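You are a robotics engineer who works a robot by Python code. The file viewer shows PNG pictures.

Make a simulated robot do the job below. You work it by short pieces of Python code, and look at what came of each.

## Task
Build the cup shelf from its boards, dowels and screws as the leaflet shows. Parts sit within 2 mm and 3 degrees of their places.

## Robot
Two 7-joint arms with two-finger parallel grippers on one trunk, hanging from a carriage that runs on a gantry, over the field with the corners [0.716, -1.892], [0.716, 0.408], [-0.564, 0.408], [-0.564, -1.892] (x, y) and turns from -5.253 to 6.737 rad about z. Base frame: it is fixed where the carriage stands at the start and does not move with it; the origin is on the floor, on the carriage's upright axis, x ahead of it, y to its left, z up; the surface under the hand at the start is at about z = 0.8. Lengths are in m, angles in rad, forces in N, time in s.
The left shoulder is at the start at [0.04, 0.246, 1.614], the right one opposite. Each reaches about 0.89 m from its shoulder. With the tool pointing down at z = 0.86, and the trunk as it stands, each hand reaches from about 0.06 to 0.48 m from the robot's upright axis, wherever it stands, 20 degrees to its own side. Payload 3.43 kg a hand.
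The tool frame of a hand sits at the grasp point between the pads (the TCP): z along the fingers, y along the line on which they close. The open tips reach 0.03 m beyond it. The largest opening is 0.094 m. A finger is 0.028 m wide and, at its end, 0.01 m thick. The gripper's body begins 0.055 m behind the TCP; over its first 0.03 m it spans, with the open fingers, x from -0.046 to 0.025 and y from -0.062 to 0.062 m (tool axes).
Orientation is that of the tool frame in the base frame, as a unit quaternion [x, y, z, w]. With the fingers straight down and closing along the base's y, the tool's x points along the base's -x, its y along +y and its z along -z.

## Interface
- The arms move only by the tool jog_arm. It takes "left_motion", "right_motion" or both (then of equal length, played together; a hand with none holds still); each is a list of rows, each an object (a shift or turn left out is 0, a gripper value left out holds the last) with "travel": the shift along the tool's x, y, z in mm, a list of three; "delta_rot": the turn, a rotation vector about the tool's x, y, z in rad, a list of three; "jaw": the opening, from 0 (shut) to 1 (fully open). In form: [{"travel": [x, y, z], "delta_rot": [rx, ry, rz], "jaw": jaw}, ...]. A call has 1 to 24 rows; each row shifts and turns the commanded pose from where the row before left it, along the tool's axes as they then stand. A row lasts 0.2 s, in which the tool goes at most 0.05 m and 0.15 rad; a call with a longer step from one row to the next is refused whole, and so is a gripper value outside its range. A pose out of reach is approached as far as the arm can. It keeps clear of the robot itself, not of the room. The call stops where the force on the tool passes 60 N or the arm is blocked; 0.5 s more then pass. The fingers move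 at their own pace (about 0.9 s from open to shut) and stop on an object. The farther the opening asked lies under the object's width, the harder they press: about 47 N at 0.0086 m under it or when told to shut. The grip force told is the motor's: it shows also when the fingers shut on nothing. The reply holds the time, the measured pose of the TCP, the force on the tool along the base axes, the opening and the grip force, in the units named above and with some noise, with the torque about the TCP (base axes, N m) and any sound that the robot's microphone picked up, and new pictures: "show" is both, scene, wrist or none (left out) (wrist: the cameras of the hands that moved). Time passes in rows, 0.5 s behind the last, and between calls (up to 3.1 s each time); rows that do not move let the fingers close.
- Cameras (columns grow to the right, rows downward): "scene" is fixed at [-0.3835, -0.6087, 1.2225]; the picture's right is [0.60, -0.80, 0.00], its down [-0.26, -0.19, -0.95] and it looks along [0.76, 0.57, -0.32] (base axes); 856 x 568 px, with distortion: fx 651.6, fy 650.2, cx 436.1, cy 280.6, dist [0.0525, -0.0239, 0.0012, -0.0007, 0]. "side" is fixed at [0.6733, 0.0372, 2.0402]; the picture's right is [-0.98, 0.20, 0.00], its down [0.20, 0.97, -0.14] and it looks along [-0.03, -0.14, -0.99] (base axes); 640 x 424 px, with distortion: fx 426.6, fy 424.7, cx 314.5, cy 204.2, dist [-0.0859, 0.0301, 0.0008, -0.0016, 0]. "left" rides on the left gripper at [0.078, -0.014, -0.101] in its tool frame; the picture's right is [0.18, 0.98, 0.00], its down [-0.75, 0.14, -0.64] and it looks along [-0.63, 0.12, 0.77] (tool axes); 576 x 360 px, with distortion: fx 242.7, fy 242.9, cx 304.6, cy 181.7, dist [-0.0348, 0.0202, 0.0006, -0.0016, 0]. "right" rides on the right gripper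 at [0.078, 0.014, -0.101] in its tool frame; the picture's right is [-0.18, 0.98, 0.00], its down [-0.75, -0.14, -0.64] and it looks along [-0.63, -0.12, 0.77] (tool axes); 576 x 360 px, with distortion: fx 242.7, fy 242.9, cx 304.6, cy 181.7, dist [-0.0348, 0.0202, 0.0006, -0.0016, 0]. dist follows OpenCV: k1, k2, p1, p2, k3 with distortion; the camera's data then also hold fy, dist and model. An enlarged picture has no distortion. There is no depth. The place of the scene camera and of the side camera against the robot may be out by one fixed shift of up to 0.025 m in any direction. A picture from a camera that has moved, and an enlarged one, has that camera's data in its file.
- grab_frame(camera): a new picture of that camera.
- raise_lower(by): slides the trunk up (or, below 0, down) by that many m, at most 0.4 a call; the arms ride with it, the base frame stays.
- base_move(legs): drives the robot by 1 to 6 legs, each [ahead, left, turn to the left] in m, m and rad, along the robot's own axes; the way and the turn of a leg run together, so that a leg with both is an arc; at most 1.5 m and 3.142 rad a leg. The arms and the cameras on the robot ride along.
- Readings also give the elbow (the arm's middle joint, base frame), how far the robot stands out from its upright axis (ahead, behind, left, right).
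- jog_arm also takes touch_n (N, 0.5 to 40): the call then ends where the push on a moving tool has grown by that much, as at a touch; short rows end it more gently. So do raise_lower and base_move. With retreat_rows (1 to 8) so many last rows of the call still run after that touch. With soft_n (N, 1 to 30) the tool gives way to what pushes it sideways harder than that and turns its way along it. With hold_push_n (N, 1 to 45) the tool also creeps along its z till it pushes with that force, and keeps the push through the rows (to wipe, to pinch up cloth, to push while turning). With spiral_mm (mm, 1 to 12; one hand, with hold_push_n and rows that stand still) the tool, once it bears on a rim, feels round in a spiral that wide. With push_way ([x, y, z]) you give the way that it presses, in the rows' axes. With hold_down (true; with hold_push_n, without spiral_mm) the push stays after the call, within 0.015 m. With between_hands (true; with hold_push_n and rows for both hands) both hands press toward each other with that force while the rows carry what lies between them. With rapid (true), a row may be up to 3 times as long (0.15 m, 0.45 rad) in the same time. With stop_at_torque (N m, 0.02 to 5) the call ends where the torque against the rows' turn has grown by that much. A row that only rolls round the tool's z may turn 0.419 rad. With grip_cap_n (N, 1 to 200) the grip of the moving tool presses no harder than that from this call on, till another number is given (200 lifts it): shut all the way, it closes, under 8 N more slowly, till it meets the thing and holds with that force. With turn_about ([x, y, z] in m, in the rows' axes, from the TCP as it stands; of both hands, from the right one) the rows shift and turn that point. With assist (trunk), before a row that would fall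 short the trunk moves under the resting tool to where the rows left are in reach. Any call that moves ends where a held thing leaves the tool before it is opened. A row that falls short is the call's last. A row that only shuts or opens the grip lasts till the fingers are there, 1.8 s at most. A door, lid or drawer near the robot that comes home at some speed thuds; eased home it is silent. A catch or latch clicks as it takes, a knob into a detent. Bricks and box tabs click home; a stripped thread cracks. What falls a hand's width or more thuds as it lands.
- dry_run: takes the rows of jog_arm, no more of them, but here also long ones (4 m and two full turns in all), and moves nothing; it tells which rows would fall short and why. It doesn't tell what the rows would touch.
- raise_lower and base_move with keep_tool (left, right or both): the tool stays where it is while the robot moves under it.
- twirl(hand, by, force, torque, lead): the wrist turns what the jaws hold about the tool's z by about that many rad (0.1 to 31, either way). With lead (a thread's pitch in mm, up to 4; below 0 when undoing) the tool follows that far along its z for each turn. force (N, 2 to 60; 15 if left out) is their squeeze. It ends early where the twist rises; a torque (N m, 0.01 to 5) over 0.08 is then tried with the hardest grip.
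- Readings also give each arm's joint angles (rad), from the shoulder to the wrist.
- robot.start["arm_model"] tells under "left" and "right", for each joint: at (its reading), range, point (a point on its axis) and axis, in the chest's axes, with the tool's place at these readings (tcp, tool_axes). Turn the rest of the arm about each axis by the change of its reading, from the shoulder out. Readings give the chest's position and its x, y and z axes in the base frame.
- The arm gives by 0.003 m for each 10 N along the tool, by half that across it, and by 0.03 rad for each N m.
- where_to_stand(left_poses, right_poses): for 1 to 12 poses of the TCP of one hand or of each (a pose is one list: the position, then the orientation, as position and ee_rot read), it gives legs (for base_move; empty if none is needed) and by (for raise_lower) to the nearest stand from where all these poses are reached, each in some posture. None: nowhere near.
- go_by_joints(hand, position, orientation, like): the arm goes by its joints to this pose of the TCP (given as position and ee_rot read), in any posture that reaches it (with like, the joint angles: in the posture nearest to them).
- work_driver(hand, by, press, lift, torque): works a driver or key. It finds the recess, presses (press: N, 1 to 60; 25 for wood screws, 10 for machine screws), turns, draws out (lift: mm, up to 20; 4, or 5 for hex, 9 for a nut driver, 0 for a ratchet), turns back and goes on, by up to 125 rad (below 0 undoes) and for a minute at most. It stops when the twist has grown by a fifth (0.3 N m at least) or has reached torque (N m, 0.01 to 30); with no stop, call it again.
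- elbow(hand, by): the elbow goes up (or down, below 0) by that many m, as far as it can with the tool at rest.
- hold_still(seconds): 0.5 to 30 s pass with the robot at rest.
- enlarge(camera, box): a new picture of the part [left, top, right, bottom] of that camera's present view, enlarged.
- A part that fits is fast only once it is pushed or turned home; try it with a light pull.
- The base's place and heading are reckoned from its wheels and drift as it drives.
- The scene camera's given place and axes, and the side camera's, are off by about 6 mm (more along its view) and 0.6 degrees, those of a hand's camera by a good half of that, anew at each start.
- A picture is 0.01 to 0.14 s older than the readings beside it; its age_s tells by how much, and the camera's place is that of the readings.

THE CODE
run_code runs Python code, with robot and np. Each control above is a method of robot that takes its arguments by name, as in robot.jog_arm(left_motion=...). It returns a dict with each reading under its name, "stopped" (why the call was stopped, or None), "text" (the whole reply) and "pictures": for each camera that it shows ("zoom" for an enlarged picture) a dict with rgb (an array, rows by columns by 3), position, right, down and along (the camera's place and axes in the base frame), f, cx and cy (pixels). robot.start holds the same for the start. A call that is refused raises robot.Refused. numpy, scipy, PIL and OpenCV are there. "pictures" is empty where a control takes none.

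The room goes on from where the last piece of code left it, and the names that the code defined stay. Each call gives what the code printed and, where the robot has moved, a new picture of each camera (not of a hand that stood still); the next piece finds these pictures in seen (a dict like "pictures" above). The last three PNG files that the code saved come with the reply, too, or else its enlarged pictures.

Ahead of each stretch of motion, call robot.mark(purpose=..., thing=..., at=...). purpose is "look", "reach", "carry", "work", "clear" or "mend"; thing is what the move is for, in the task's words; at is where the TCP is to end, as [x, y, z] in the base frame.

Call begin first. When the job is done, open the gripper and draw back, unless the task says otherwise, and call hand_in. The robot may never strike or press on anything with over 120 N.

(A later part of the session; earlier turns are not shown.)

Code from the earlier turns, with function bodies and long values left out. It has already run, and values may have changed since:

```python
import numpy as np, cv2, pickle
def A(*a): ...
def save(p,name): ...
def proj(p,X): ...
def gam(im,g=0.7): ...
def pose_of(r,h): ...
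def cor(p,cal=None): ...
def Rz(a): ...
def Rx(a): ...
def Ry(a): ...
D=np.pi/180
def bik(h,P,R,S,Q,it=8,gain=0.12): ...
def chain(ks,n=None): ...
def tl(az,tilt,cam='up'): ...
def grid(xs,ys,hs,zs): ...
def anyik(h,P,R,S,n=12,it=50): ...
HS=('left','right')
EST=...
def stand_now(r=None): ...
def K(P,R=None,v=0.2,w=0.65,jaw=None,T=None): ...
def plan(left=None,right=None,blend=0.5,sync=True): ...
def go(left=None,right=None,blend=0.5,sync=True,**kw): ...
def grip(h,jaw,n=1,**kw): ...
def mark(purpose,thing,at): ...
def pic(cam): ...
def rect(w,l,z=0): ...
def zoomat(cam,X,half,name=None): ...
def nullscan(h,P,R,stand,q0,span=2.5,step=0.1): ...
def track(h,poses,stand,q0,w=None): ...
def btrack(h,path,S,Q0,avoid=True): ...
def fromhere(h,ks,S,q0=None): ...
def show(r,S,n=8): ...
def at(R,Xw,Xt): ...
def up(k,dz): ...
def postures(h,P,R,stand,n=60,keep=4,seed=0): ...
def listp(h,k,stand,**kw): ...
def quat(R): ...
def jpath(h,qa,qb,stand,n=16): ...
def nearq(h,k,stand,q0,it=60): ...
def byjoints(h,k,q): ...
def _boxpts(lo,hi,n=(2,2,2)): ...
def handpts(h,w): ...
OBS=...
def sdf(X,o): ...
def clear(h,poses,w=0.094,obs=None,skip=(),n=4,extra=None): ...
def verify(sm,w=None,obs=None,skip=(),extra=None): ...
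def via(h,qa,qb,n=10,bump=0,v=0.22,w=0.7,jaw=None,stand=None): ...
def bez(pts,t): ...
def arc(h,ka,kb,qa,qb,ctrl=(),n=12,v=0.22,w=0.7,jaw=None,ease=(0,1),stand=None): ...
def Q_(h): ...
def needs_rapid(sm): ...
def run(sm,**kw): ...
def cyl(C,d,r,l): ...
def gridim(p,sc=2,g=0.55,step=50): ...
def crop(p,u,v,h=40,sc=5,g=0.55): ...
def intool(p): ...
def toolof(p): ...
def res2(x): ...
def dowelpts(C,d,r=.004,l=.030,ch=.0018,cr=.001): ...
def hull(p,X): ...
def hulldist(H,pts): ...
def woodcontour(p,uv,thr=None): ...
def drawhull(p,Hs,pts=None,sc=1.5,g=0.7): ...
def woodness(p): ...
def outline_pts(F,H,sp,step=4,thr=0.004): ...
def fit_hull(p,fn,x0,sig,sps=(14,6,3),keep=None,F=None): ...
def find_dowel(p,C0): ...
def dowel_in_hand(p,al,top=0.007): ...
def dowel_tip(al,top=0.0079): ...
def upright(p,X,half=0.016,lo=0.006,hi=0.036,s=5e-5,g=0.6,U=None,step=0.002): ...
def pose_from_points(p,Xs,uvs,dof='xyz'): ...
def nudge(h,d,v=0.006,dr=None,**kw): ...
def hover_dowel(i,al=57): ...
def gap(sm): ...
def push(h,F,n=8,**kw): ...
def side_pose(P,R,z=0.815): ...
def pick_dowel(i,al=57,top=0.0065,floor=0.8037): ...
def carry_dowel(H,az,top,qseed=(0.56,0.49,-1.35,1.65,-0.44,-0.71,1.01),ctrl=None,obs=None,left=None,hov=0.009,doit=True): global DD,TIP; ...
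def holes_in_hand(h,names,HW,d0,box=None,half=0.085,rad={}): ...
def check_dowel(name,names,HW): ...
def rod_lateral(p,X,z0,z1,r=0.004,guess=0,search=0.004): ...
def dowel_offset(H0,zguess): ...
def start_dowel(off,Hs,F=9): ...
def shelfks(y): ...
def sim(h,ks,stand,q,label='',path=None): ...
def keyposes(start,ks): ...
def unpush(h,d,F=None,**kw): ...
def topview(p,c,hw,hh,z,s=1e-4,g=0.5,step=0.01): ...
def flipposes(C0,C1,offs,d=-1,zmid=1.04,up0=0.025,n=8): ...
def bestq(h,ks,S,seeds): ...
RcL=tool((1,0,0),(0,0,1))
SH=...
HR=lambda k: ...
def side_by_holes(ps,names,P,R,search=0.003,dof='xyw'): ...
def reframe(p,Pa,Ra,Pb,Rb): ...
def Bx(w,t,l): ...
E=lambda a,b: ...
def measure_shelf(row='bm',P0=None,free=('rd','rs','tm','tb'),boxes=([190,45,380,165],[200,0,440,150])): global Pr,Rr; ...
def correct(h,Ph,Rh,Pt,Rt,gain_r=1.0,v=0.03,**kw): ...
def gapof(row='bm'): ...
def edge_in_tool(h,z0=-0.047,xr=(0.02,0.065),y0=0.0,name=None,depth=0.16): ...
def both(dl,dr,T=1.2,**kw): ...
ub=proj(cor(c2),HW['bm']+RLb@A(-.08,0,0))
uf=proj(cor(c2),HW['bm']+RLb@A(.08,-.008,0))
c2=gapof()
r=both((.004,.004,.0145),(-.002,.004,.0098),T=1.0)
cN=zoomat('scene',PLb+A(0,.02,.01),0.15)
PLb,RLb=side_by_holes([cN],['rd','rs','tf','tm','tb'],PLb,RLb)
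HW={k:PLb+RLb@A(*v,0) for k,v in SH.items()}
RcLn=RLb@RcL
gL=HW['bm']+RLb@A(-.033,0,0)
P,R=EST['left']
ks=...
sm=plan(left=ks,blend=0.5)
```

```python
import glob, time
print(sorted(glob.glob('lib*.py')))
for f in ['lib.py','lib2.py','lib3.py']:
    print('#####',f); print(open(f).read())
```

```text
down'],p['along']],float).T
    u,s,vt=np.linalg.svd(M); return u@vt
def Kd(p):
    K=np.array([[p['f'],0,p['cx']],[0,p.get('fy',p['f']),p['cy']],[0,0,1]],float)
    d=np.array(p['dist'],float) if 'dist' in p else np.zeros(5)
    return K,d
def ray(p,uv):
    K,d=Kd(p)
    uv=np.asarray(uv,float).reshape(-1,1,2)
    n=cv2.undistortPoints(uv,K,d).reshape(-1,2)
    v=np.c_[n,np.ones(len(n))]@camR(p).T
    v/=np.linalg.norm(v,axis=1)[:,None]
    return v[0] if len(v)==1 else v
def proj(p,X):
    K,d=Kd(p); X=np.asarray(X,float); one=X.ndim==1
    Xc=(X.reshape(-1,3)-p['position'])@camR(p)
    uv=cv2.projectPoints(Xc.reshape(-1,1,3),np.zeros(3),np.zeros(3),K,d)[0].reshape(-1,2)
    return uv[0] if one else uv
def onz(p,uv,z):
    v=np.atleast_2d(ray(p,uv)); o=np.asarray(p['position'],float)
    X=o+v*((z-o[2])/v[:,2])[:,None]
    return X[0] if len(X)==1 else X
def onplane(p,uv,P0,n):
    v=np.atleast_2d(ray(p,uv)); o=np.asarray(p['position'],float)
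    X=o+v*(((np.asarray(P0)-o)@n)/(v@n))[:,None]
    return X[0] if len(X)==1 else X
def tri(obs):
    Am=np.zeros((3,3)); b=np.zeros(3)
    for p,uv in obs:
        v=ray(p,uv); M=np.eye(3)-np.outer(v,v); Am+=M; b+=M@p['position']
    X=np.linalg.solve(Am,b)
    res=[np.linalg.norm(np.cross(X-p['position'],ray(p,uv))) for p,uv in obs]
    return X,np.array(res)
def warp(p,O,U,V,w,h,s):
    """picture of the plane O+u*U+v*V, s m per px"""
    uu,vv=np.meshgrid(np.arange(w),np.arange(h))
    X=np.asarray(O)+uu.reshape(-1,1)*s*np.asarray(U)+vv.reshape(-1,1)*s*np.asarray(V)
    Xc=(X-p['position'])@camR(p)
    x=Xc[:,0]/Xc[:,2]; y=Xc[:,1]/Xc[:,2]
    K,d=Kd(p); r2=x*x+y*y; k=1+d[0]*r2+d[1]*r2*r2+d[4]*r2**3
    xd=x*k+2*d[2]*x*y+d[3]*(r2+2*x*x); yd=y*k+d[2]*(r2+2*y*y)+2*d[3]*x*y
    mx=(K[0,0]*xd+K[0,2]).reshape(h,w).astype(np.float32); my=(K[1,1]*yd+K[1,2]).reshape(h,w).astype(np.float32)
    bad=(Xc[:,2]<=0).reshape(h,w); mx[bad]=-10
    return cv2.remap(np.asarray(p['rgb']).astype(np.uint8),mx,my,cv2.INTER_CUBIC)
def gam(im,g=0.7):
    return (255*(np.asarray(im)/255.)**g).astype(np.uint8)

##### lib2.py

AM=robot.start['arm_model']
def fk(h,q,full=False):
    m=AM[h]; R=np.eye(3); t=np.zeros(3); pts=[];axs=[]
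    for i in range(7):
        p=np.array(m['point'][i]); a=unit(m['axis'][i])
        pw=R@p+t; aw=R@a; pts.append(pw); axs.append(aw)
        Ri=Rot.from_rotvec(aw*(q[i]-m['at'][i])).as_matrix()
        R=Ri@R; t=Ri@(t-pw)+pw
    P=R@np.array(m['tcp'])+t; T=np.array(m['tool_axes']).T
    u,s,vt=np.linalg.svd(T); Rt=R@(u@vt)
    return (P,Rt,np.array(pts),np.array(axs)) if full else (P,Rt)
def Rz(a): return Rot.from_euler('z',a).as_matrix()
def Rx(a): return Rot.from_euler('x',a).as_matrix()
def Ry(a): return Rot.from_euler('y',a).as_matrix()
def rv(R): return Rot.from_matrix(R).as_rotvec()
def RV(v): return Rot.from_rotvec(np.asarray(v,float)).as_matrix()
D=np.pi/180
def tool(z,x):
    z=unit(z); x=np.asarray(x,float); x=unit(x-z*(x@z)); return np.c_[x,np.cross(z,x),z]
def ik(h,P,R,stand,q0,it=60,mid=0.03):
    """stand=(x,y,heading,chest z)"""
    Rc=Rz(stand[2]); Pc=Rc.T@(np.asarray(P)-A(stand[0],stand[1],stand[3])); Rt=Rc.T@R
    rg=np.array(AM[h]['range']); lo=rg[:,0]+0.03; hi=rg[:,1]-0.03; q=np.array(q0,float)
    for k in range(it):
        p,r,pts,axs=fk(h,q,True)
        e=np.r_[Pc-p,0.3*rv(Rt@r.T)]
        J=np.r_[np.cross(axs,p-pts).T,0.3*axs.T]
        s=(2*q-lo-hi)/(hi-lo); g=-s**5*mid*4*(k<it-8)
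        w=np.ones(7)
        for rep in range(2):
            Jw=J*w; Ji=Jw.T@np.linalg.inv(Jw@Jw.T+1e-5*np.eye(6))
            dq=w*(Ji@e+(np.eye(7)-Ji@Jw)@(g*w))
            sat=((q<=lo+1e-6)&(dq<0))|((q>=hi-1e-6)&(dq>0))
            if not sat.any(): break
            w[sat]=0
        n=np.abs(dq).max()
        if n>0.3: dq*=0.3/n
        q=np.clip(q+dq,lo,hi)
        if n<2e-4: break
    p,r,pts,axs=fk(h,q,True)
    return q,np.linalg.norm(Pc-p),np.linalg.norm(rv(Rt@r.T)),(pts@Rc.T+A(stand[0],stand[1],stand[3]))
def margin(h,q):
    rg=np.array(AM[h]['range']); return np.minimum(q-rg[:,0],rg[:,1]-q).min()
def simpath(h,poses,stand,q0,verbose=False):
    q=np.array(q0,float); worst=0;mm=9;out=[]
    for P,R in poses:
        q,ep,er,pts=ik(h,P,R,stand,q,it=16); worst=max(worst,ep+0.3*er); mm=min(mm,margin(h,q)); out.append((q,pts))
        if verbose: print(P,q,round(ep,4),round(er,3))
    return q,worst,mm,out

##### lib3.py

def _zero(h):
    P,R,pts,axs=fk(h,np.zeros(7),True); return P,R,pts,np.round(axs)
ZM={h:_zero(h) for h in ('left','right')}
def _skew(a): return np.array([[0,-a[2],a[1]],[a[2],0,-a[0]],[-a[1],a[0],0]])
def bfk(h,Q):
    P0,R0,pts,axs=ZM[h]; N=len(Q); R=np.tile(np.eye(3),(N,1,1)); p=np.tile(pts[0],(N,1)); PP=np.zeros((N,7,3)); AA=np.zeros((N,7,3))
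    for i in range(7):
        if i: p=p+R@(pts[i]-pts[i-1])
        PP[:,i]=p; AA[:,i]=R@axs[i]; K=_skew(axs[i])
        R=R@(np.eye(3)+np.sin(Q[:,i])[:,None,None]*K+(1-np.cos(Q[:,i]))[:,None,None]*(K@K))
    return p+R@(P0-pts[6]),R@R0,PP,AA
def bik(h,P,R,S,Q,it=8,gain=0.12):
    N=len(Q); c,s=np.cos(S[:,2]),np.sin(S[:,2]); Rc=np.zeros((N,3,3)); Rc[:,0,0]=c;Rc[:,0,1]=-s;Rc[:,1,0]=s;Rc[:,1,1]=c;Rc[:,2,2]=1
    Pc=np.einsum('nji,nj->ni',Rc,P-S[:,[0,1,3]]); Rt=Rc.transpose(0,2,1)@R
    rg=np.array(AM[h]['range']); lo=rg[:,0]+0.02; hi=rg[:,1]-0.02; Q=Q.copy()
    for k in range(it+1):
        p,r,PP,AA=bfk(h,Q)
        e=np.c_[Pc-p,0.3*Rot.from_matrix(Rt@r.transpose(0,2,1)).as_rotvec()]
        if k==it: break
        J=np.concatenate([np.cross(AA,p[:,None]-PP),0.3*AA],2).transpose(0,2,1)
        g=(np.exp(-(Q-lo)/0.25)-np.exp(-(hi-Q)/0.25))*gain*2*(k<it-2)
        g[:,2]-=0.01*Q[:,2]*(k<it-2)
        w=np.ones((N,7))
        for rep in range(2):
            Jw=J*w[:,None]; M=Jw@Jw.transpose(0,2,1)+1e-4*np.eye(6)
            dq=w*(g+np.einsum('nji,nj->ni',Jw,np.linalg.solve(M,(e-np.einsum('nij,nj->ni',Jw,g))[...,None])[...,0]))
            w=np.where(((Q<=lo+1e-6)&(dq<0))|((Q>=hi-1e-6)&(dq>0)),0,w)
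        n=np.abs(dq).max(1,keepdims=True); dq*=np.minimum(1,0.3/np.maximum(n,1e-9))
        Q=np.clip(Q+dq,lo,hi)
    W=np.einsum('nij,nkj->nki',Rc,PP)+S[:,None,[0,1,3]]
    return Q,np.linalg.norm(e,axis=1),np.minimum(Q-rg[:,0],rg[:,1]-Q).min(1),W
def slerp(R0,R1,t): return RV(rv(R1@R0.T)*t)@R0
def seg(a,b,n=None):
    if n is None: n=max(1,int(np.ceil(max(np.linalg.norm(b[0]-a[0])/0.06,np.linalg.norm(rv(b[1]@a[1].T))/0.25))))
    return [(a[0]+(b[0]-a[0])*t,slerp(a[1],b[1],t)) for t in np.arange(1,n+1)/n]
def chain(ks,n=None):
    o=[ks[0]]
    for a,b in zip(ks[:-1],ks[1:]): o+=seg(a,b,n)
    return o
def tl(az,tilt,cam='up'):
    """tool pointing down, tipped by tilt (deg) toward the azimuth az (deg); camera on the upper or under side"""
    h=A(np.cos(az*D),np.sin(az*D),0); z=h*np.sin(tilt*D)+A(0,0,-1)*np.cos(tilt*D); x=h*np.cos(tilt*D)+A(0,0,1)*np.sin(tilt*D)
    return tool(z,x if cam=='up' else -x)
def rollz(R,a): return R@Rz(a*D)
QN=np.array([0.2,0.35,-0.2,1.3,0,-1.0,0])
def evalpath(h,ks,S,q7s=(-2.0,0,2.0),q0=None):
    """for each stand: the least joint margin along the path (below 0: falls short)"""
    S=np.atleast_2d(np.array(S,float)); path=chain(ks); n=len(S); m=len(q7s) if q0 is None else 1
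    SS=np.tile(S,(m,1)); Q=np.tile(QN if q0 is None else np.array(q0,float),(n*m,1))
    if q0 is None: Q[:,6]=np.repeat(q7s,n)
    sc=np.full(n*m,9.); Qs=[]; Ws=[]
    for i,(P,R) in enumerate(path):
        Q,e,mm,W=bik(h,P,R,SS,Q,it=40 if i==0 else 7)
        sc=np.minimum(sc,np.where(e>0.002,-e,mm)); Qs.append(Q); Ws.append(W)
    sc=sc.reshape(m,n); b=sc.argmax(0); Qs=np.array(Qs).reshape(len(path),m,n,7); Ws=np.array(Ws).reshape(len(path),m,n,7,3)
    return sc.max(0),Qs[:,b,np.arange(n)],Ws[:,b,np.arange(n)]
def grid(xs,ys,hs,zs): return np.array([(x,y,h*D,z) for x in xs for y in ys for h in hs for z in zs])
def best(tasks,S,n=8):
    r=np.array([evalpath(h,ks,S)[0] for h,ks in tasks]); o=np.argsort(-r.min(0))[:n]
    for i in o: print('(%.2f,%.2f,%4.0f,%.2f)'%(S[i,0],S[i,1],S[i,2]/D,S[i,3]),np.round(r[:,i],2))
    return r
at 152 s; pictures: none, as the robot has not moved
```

```python
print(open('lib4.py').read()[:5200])
import types,inspect
fn=[k for k,v in globals().items() if isinstance(v,types.FunctionType)]
allsrc=''.join(open(f).read() for f in glob.glob('lib*.py'))
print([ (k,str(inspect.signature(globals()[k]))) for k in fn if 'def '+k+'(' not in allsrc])
```

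```text
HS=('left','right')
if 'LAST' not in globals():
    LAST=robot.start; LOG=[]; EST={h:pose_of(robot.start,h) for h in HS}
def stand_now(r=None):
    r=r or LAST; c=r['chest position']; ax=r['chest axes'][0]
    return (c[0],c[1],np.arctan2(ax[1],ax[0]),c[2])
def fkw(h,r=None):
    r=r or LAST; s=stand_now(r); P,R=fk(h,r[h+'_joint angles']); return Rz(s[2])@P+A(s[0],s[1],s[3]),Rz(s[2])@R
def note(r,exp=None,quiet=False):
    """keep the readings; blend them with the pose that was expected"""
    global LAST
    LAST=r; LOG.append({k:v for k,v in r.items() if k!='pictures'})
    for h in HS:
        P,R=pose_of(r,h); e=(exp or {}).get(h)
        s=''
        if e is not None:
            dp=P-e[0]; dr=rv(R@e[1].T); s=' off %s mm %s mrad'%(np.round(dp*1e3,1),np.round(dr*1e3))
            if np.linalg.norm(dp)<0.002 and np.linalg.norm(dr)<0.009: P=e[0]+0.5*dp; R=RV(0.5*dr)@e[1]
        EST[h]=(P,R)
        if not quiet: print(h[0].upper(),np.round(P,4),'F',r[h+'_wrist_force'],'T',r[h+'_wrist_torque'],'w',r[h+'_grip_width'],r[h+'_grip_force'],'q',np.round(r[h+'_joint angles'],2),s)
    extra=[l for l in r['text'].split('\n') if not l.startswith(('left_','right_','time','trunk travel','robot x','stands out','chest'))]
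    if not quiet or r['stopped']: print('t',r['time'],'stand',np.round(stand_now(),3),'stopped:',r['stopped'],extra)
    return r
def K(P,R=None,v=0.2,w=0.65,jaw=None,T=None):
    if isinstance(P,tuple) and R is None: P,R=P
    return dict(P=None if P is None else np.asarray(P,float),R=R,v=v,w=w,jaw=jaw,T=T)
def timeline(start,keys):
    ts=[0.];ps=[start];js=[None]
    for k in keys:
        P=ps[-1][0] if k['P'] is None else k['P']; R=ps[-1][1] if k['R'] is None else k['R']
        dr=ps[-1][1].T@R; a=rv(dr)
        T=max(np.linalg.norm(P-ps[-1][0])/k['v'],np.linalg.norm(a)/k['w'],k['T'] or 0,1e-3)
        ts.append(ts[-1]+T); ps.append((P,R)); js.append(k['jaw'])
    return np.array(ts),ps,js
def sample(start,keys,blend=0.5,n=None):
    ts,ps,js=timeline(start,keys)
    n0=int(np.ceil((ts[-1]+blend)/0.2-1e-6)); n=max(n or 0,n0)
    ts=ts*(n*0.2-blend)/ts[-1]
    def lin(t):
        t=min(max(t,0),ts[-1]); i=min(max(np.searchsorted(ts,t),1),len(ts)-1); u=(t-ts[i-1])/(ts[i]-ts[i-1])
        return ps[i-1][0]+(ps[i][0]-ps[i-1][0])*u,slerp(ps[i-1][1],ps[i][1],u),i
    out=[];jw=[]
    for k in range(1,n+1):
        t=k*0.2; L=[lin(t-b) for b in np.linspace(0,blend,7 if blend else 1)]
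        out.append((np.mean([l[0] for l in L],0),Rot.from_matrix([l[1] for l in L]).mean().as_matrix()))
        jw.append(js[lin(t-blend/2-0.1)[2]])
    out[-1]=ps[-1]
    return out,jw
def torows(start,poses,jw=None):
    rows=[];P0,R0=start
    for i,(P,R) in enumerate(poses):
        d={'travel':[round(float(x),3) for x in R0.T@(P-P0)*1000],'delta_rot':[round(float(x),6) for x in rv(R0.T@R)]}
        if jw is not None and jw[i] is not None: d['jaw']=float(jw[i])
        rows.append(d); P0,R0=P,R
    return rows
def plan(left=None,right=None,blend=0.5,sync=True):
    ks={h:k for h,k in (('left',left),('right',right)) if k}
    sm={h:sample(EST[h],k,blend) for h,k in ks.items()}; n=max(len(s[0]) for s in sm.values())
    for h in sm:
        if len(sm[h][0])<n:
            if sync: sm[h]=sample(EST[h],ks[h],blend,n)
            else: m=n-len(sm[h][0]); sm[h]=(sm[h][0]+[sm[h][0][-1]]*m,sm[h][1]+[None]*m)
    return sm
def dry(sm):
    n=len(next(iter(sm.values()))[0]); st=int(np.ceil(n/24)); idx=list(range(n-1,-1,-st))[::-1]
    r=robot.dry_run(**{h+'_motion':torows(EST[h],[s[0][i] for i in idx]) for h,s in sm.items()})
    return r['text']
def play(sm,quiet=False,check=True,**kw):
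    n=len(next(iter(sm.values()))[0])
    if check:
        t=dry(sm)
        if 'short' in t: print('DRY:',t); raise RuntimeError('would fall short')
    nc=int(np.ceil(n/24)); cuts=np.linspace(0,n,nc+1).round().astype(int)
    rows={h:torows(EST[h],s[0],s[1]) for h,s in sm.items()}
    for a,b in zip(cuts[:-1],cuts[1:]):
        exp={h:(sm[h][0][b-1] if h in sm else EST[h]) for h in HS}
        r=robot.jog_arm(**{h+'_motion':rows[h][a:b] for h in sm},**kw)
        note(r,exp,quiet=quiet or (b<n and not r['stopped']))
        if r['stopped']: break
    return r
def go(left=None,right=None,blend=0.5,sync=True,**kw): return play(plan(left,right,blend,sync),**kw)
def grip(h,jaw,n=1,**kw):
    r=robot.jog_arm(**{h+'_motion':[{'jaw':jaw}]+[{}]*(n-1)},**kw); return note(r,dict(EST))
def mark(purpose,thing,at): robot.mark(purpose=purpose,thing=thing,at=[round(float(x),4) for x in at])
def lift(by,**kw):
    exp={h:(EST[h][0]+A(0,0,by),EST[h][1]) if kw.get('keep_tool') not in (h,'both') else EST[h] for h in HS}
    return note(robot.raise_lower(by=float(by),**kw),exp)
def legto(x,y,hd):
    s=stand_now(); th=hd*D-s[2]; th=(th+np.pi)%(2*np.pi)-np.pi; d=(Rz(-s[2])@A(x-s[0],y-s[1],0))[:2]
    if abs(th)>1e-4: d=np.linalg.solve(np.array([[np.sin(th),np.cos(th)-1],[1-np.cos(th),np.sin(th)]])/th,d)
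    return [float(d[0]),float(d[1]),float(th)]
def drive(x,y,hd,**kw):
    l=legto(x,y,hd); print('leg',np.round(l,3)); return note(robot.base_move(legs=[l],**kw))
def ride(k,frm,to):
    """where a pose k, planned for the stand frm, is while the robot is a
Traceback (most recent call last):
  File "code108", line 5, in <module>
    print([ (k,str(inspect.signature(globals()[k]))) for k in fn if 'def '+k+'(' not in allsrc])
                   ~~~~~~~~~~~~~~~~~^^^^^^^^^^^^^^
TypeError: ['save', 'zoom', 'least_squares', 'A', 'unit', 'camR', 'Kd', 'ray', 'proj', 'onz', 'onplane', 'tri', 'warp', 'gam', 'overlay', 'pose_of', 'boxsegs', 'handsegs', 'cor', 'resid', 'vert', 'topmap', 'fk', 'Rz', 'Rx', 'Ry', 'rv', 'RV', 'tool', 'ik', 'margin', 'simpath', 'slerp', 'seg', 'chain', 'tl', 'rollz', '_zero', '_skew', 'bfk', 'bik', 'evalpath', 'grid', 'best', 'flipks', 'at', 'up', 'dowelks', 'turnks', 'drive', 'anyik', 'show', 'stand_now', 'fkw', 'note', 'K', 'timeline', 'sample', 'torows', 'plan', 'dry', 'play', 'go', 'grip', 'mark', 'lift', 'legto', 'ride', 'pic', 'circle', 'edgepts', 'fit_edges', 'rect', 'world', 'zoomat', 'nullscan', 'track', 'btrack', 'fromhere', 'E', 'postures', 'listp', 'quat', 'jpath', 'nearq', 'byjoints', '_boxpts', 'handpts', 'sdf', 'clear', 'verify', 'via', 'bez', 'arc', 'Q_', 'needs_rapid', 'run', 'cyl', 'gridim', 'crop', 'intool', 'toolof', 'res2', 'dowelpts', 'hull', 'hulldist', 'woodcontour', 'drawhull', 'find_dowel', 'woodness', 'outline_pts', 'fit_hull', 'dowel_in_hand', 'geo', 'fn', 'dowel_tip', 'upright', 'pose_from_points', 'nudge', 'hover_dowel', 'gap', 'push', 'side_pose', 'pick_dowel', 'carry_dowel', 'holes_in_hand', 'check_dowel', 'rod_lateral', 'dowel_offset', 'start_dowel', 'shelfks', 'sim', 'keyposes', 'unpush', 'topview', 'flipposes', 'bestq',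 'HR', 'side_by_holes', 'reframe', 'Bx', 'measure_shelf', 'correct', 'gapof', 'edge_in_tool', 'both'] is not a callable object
at 152 s; pictures: none, as the robot has not moved
```

```python
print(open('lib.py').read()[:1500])
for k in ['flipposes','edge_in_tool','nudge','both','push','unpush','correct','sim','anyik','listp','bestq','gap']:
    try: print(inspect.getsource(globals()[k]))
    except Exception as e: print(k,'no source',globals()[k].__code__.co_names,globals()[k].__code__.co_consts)
ps=pic('scene'); pd=pic('side')
save('a.png',ps['rgb']); save('b.png',pd['rgb'])
```

```text
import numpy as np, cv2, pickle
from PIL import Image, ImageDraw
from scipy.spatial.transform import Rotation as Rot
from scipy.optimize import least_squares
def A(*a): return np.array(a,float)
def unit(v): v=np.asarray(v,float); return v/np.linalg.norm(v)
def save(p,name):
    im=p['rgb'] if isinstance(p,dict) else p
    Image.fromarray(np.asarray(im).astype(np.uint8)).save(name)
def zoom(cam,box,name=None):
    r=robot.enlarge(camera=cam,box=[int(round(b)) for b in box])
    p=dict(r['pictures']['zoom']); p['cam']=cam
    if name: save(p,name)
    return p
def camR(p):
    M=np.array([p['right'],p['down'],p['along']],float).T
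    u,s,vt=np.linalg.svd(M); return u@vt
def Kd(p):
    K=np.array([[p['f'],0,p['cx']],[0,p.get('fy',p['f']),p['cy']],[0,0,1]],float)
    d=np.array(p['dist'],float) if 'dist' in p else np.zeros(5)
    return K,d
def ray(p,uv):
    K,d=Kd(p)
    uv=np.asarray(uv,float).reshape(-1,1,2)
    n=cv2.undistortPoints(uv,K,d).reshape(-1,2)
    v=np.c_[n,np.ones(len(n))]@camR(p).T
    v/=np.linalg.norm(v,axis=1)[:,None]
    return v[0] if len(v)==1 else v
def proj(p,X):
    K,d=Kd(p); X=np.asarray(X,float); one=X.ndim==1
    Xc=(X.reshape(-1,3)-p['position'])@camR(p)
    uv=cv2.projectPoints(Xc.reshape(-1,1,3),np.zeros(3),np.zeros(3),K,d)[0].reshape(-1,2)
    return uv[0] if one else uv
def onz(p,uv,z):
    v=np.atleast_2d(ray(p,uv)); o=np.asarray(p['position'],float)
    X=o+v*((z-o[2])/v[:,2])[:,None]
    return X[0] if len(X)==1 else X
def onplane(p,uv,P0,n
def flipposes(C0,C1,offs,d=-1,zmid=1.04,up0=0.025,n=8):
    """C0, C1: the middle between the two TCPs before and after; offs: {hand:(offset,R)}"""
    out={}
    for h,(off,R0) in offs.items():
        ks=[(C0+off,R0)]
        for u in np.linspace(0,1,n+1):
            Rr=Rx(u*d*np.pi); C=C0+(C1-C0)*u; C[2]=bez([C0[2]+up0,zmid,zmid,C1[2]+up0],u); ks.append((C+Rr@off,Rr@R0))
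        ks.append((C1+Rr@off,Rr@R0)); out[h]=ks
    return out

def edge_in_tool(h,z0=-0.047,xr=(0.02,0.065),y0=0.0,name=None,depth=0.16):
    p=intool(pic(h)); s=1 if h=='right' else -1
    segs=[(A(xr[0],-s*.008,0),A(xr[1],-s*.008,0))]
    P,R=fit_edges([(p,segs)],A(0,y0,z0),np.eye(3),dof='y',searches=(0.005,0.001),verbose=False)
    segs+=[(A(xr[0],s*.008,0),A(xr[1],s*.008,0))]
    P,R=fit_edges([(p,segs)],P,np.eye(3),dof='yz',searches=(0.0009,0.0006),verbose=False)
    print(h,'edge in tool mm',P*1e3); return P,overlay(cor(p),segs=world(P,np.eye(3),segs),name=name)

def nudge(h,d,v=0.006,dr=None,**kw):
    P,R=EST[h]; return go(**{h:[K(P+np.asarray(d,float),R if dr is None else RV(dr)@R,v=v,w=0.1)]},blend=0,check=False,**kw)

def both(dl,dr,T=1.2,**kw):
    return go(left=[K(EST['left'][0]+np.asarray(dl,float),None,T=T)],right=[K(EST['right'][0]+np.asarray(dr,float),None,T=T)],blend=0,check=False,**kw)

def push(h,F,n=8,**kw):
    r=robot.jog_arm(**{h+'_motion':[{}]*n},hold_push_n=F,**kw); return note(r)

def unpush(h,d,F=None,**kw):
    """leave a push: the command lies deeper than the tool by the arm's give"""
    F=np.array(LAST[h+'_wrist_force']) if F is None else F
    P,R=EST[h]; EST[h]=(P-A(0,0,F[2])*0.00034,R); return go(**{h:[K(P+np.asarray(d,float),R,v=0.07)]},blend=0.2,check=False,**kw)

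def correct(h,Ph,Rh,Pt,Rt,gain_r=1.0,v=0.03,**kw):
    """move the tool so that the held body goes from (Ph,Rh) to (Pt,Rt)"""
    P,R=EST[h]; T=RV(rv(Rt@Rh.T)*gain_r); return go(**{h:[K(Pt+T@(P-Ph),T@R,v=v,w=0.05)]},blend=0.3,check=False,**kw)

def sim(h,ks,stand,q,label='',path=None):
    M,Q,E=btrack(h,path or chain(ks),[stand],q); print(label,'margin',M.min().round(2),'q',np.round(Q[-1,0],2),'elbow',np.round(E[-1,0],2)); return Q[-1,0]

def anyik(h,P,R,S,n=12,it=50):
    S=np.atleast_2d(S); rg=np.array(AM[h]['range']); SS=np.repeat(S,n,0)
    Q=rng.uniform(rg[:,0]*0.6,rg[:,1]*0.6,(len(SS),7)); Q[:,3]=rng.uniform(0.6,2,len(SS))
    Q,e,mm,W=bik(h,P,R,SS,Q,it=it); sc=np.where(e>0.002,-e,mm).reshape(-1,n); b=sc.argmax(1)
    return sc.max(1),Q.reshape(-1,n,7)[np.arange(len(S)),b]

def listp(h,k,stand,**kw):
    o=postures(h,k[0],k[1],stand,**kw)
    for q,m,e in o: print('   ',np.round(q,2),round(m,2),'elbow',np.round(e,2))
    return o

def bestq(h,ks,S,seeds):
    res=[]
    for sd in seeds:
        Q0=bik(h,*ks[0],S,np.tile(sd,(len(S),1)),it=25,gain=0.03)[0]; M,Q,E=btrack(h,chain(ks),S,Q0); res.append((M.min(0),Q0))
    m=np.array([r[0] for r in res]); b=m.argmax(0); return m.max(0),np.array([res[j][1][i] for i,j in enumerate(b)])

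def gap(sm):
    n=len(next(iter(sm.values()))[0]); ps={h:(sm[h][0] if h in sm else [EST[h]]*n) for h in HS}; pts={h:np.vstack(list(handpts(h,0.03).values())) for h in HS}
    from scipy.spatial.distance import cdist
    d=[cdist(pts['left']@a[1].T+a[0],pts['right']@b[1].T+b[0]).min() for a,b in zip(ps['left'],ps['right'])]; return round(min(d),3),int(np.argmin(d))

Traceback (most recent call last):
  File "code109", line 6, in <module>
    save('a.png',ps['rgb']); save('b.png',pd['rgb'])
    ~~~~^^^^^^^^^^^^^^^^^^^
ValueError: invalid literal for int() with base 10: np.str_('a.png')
at 152 s; pictures: none, as the robot has not moved
```

```python
save(ps,'a.png'); save(pd,'b.png')
```

```text
at 152 s; pictures: a.png, b.png
```

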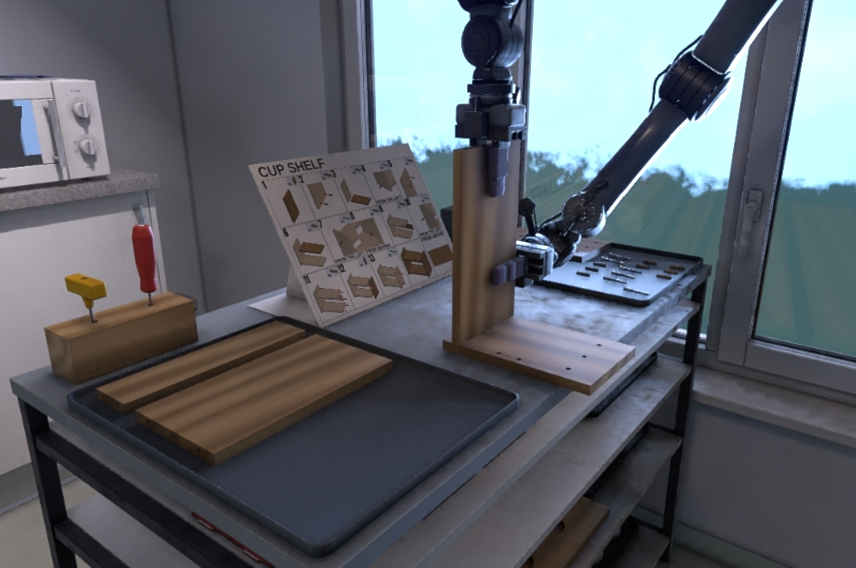

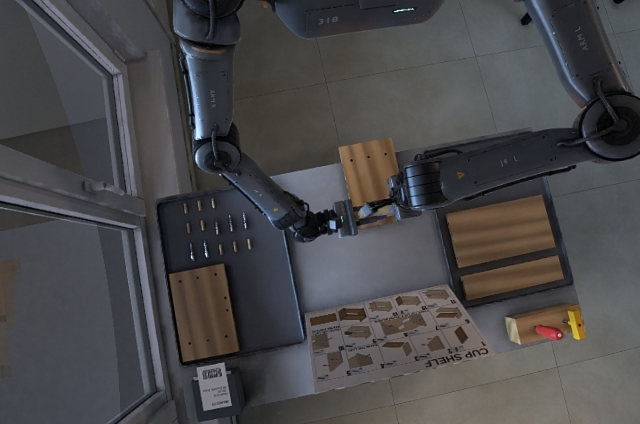

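```python
mark('reach','bottom shelf (back edge)',gL)
r=run(sm)
Pe,im=edge_in_tool('left',name='a.png')
```

```text
L [ 0.4169 -0.0831  0.9017] F [0.1, 0.4, -0.6] T [0.03, -0.03, -0.02] w 0.0473 0.0 q [ 0.55  0.49 -1.69  0.86  0.33  1.16 -2.34]  off [-3.3 -1.7 -5.4] mm [-1.  3.  6.] mrad
R [ 0.4855 -0.0832  0.9053] F [0.3, 2.2, 2.9] T [0.17, 0.62, -0.23] w 0.0204 47.2 q [ 0.58  0.33 -1.64  0.84  0.09  1.06 -2.51]  off [-1.6 -1.9 -2.8] mm [ 1. -6. -7.] mrad
t 159.2 stand [ 0.49  -0.47   1.538  1.468] stopped: None ["left joints allow a turn about the tool's z of: [1.396, -6.283]", 'stops so far: 2']
left edge in tool mm [  0.      -3.1373 -47.0491]
at 159 s; pictures: scene, left, side, a.png
```

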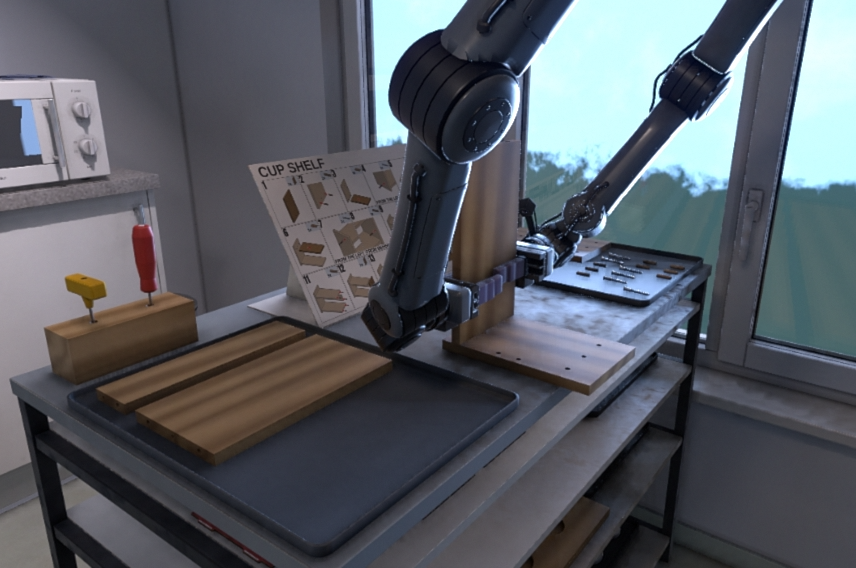

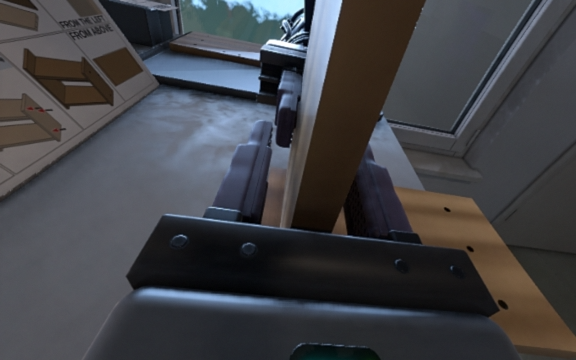

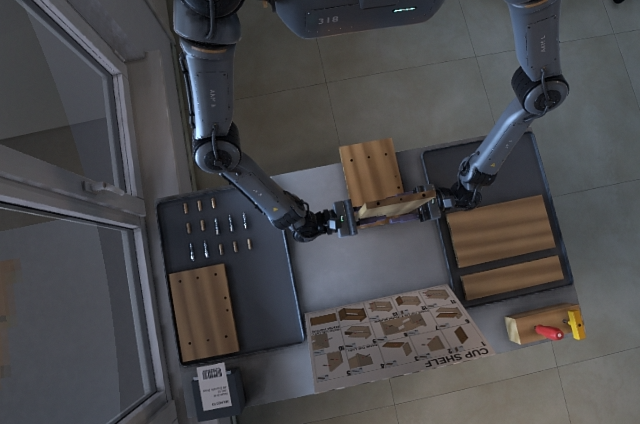

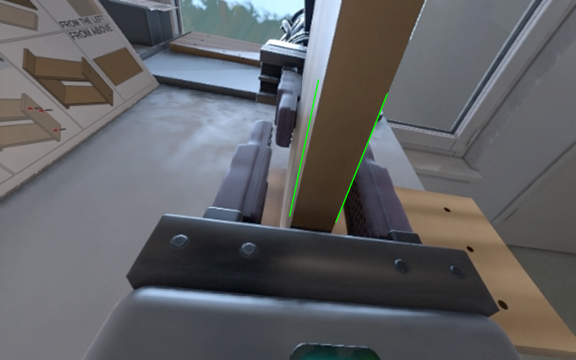

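```python
Pe,im=edge_in_tool('left',z0=-0.0435,y0=-0.002,name='a.png')
P,R=EST['left']; dy=float(np.clip(Pe[1],-0.004,0.0))
Pt=P+R@A(0,dy,0.003)+A(0,0,0.003)
mark('reach','bottom shelf (back edge)',Pt)
r=go(left=[K(Pt,None,T=0.5,jaw=0.4)],blend=0.1,check=False,quiet=True)
r=grip('left',0.0)
```

```text
left edge in tool mm [  0.      -1.156  -42.5454]
L [ 0.4202 -0.0825  0.905 ] F [-1.3, -2.6, 1.9] T [-0.02, -0.29, -0.37] w 0.0204 47.3 q [ 0.56  0.49 -1.69  0.87  0.33  1.16 -2.34]  off [ 0.4 -1.3 -0.3] mm [-0. -0. -3.] mrad
R [ 0.4878 -0.083   0.9044] F [-2.7, 2.2, 1.1] T [0.04, 1.04, -0.03] w 0.0199 47.2 q [ 0.57  0.32 -1.64  0.83  0.09  1.07 -2.51]  off [-0.3 -0.5  0. ] mm [0. 3. 3.] mrad
t 164.4 stand [ 0.49  -0.47   1.538  1.468] stopped: None ["left joints allow a turn about the tool's z of: [1.396, -6.283]", 'stops so far: 2']
at 164 s; pictures: scene, right, left, side, a.png
```

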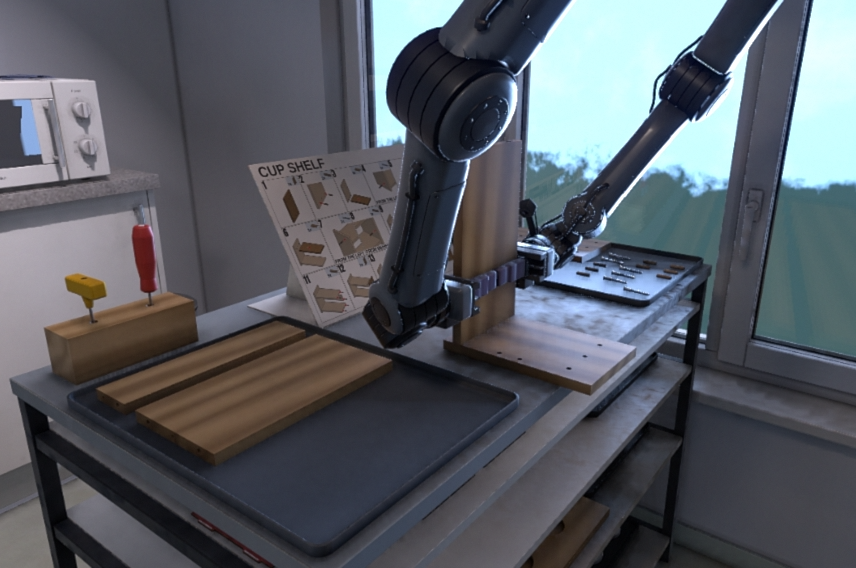

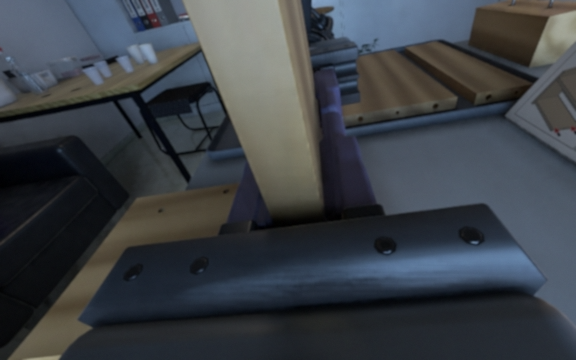

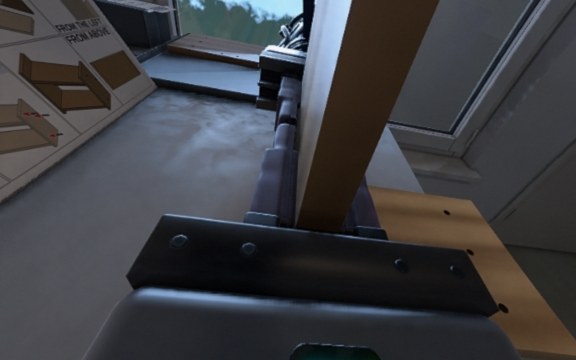

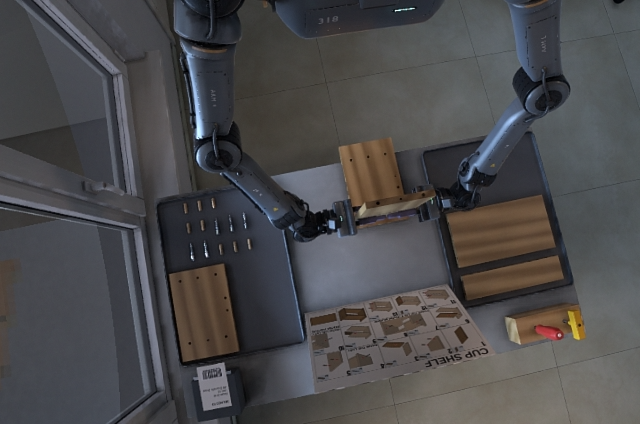

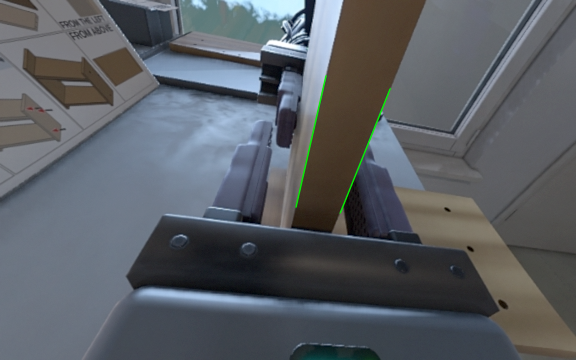

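```python
z1=zoomat('scene',A(0.065,0.315,0.93),0.13); save(gam(z1['rgb'],0.7),'a.png')
z2=zoomat('side',A(0.065,0.315,0.93),0.10); save(gam(z2['rgb'],0.7),'b.png')
z3=zoomat('side',A(0.52,0.23,0.93),0.22); save(gam(np.rot90(z3['rgb'],2),0.7),'c.png')
```

```text
at 165 s; pictures: a.png, b.png, c.png
```

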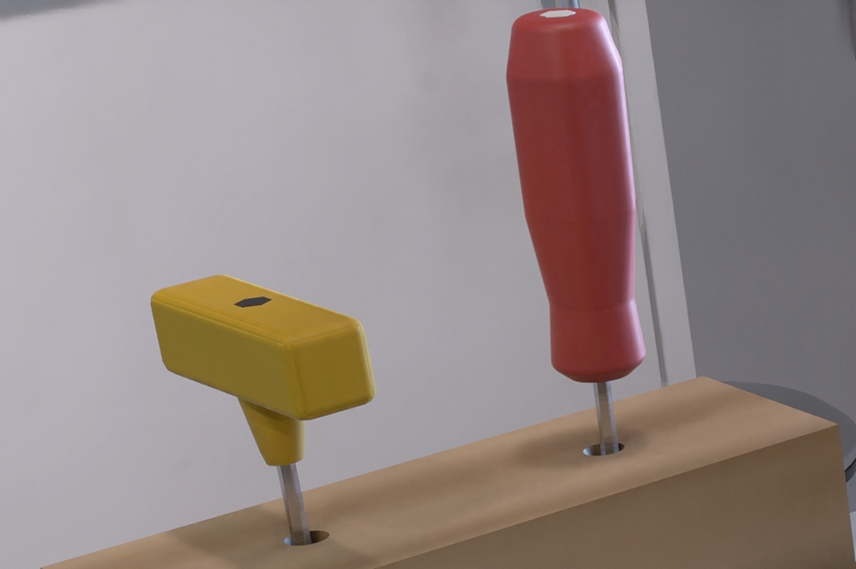

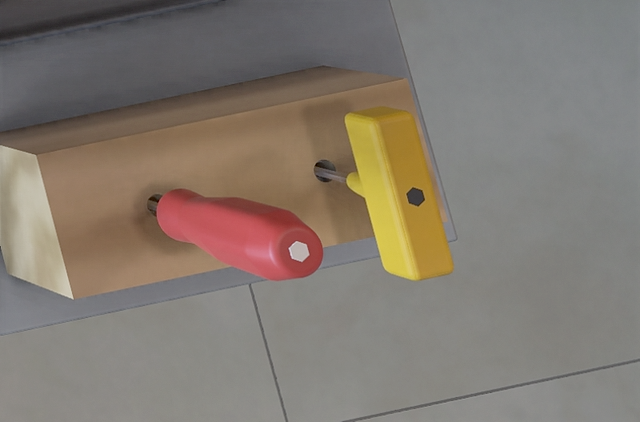

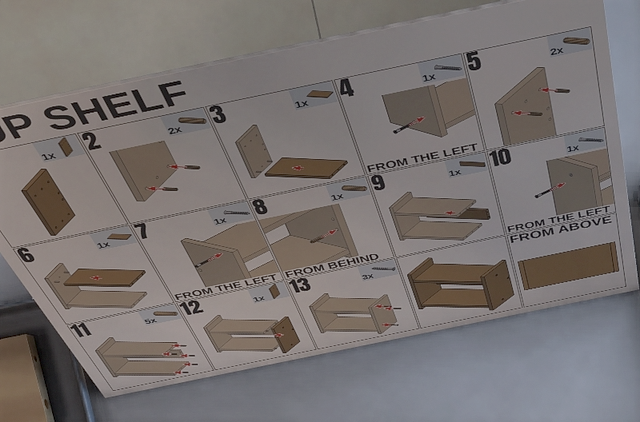

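```python
S0=stand_now()
PL,RL=EST['left']; PR,RR=EST['right']; C0=(PL+PR)/2
print(C0,PL-C0,PR-C0)
def flipks2(C0,R0s,offs,C1,psi0,psi1,d=-1,zmid=1.05,n=8,up0=0.02):
    out={}
    for h in HS:
        ks=[]
        for u in np.linspace(0,1,n+1):
            Rr=Rz(psi0+(psi1-psi0)*u)@Rx(u*d*np.pi); C=C0+(C1-C0)*u; C[2]=bez([C0[2],zmid,zmid,C1[2]+up0],u); ks.append((C+Rr@offs[h],Rr@R0s[h]))
        ks.append((C1+Rr@offs[h],Rr@R0s[h])); out[h]=ks
    return out
offs={'left':PL-C0,'right':PR-C0}; R0s={'left':RL,'right':RR}
S=grid([.35,.40,.45,.50],[-.46,-.42,-.38,-.34],[70,78,88],[1.56,1.62])
KEY=A(.022,.316,.915)
res={}
import itertools
t0=time.time()
for cx,cy,psi in itertools.product([.44,.50],[-.16,-.10],[0,-14]):
    C1=A(cx,cy,1.008); Rp=Rz(psi*D)
    hold={h:(C1+Rp@Rx(np.pi)@offs[h],Rp@Rx(np.pi)@R0s[h]) for h in HS}
    r=[]
    qh={}
    for h in HS:
        # the turn-over, read backwards from the hold
        ks=[(hold[h][0]+A(0,0.0,0.045*np.sin(np.pi*u*0.8)),Rp@Rx(-np.pi*(1-u))@R0s[h]) for u in np.linspace(1,0,9)]
        Q0=bik(h,*ks[0],S,np.tile(Q_(h),(len(S),1)),it=20,gain=0.0)[0]
        M,Q,E=btrack(h,chain(ks),S,Q0); r.append(M.min(0)); qh[h]=Q[-1]
    r.append(anyik('left',KEY,tl(90,0,'up'),S,n=6,it=30)[0])
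    r.append(anyik('left',A(cx,cy,1.27),tl(0,0,'up'),S,n=8,it=30)[0])
    r.append(anyik('right',A(.85,-.15,.832),tl(90,0,'up'),S,n=6,it=30)[0])
    r.append(anyik('right',A(cx+.02,cy,1.17),tl(180+psi,90,'up'),S,n=8,it=30)[0])
    res[cx,cy,psi]=np.array(r); print(cx,cy,psi); show(r,S,3)
print(time.time()-t0)
```

```text
[ 0.454  -0.0827  0.9047] [-0.0338  0.0002  0.0003] [ 0.0338 -0.0002 -0.0003]
0.44 -0.16 0
(0.35,-0.34,  70,1.56) [ 0.29  0.22 -0.01  0.13  0.8   0.4 ]
(0.40,-0.34,  70,1.56) [ 0.3   0.22 -0.02  0.04  0.87  0.41]
(0.35,-0.34,  78,1.56) [ 0.29  0.21 -0.03  0.02  0.82  0.3 ]
0.44 -0.16 -14
(0.35,-0.34,  70,1.56) [ 0.33  0.22 -0.01  0.1   0.83  0.39]
(0.40,-0.34,  70,1.56) [ 0.31  0.21 -0.02  0.04  0.22  0.36]
(0.35,-0.34,  78,1.56) [ 0.34  0.23 -0.03  0.02  0.9   0.24]
0.44 -0.1 0
(0.35,-0.34,  70,1.56) [ 0.38  0.3  -0.01  0.24  0.89  0.43]
(0.40,-0.34,  70,1.56) [ 0.39  0.3  -0.02  0.1   0.78  0.42]
(0.35,-0.34,  78,1.56) [ 0.38  0.28 -0.03  0.14  0.92  0.42]
0.44 -0.1 -14
(0.35,-0.34,  78,1.56) [ 0.43  0.3  -0.03  0.15  0.96  0.29]
(0.40,-0.34,  78,1.56) [ 0.41  0.28 -0.04  0.19  0.87  0.45]
(0.35,-0.38,  70,1.56) [ 0.47  0.35 -0.05  0.31  0.72  0.52]
0.5 -0.16 0
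(0.35,-0.34,  70,1.56) [ 0.29  0.22 -0.01  0.02  0.79  0.25]
(0.40,-0.34,  70,1.56) [ 0.29  0.22 -0.02  0.08  0.86  0.32]
(0.35,-0.34,  78,1.56) [ 0.3   0.21 -0.03 -0.02  0.27  0.3 ]
0.5 -0.16 -14
(0.35,-0.34,  70,1.56) [ 0.35  0.24 -0.01  0.02  0.77  0.42]
(0.40,-0.34,  70,1.56) [ 0.33  0.23 -0.02  0.08  0.81  0.38]
(0.35,-0.34,  78,1.56) [ 0.37  0.25 -0.03 -0.02  0.95  0.35]
0.5 -0.1 0
(0.35,-0.34,  70,1.56) [ 0.38  0.28 -0.01  0.12  0.87  0.49]
(0.35,-0.34,  78,1.56) [ 0.39  0.29 -0.03  0.02  0.96  0.45]
(0.45,-0.34,  70,1.56) [ 0.39  0.3  -0.04  0.13  0.8   0.49]
0.5 -0.1 -14
(0.35,-0.34,  70,1.56) [ 0.44  0.32 -0.01  0.12  0.76  0.52]
(0.40,-0.34,  70,1.56) [ 0.42  0.3  -0.02  0.23  0.88  0.38]
(0.45,-0.34,  70,1.56) [ 0.41  0.29 -0.04  0.13  0.79  0.52]
9.676121711730957
at 165 s; pictures: none, as the robot has not moved
```

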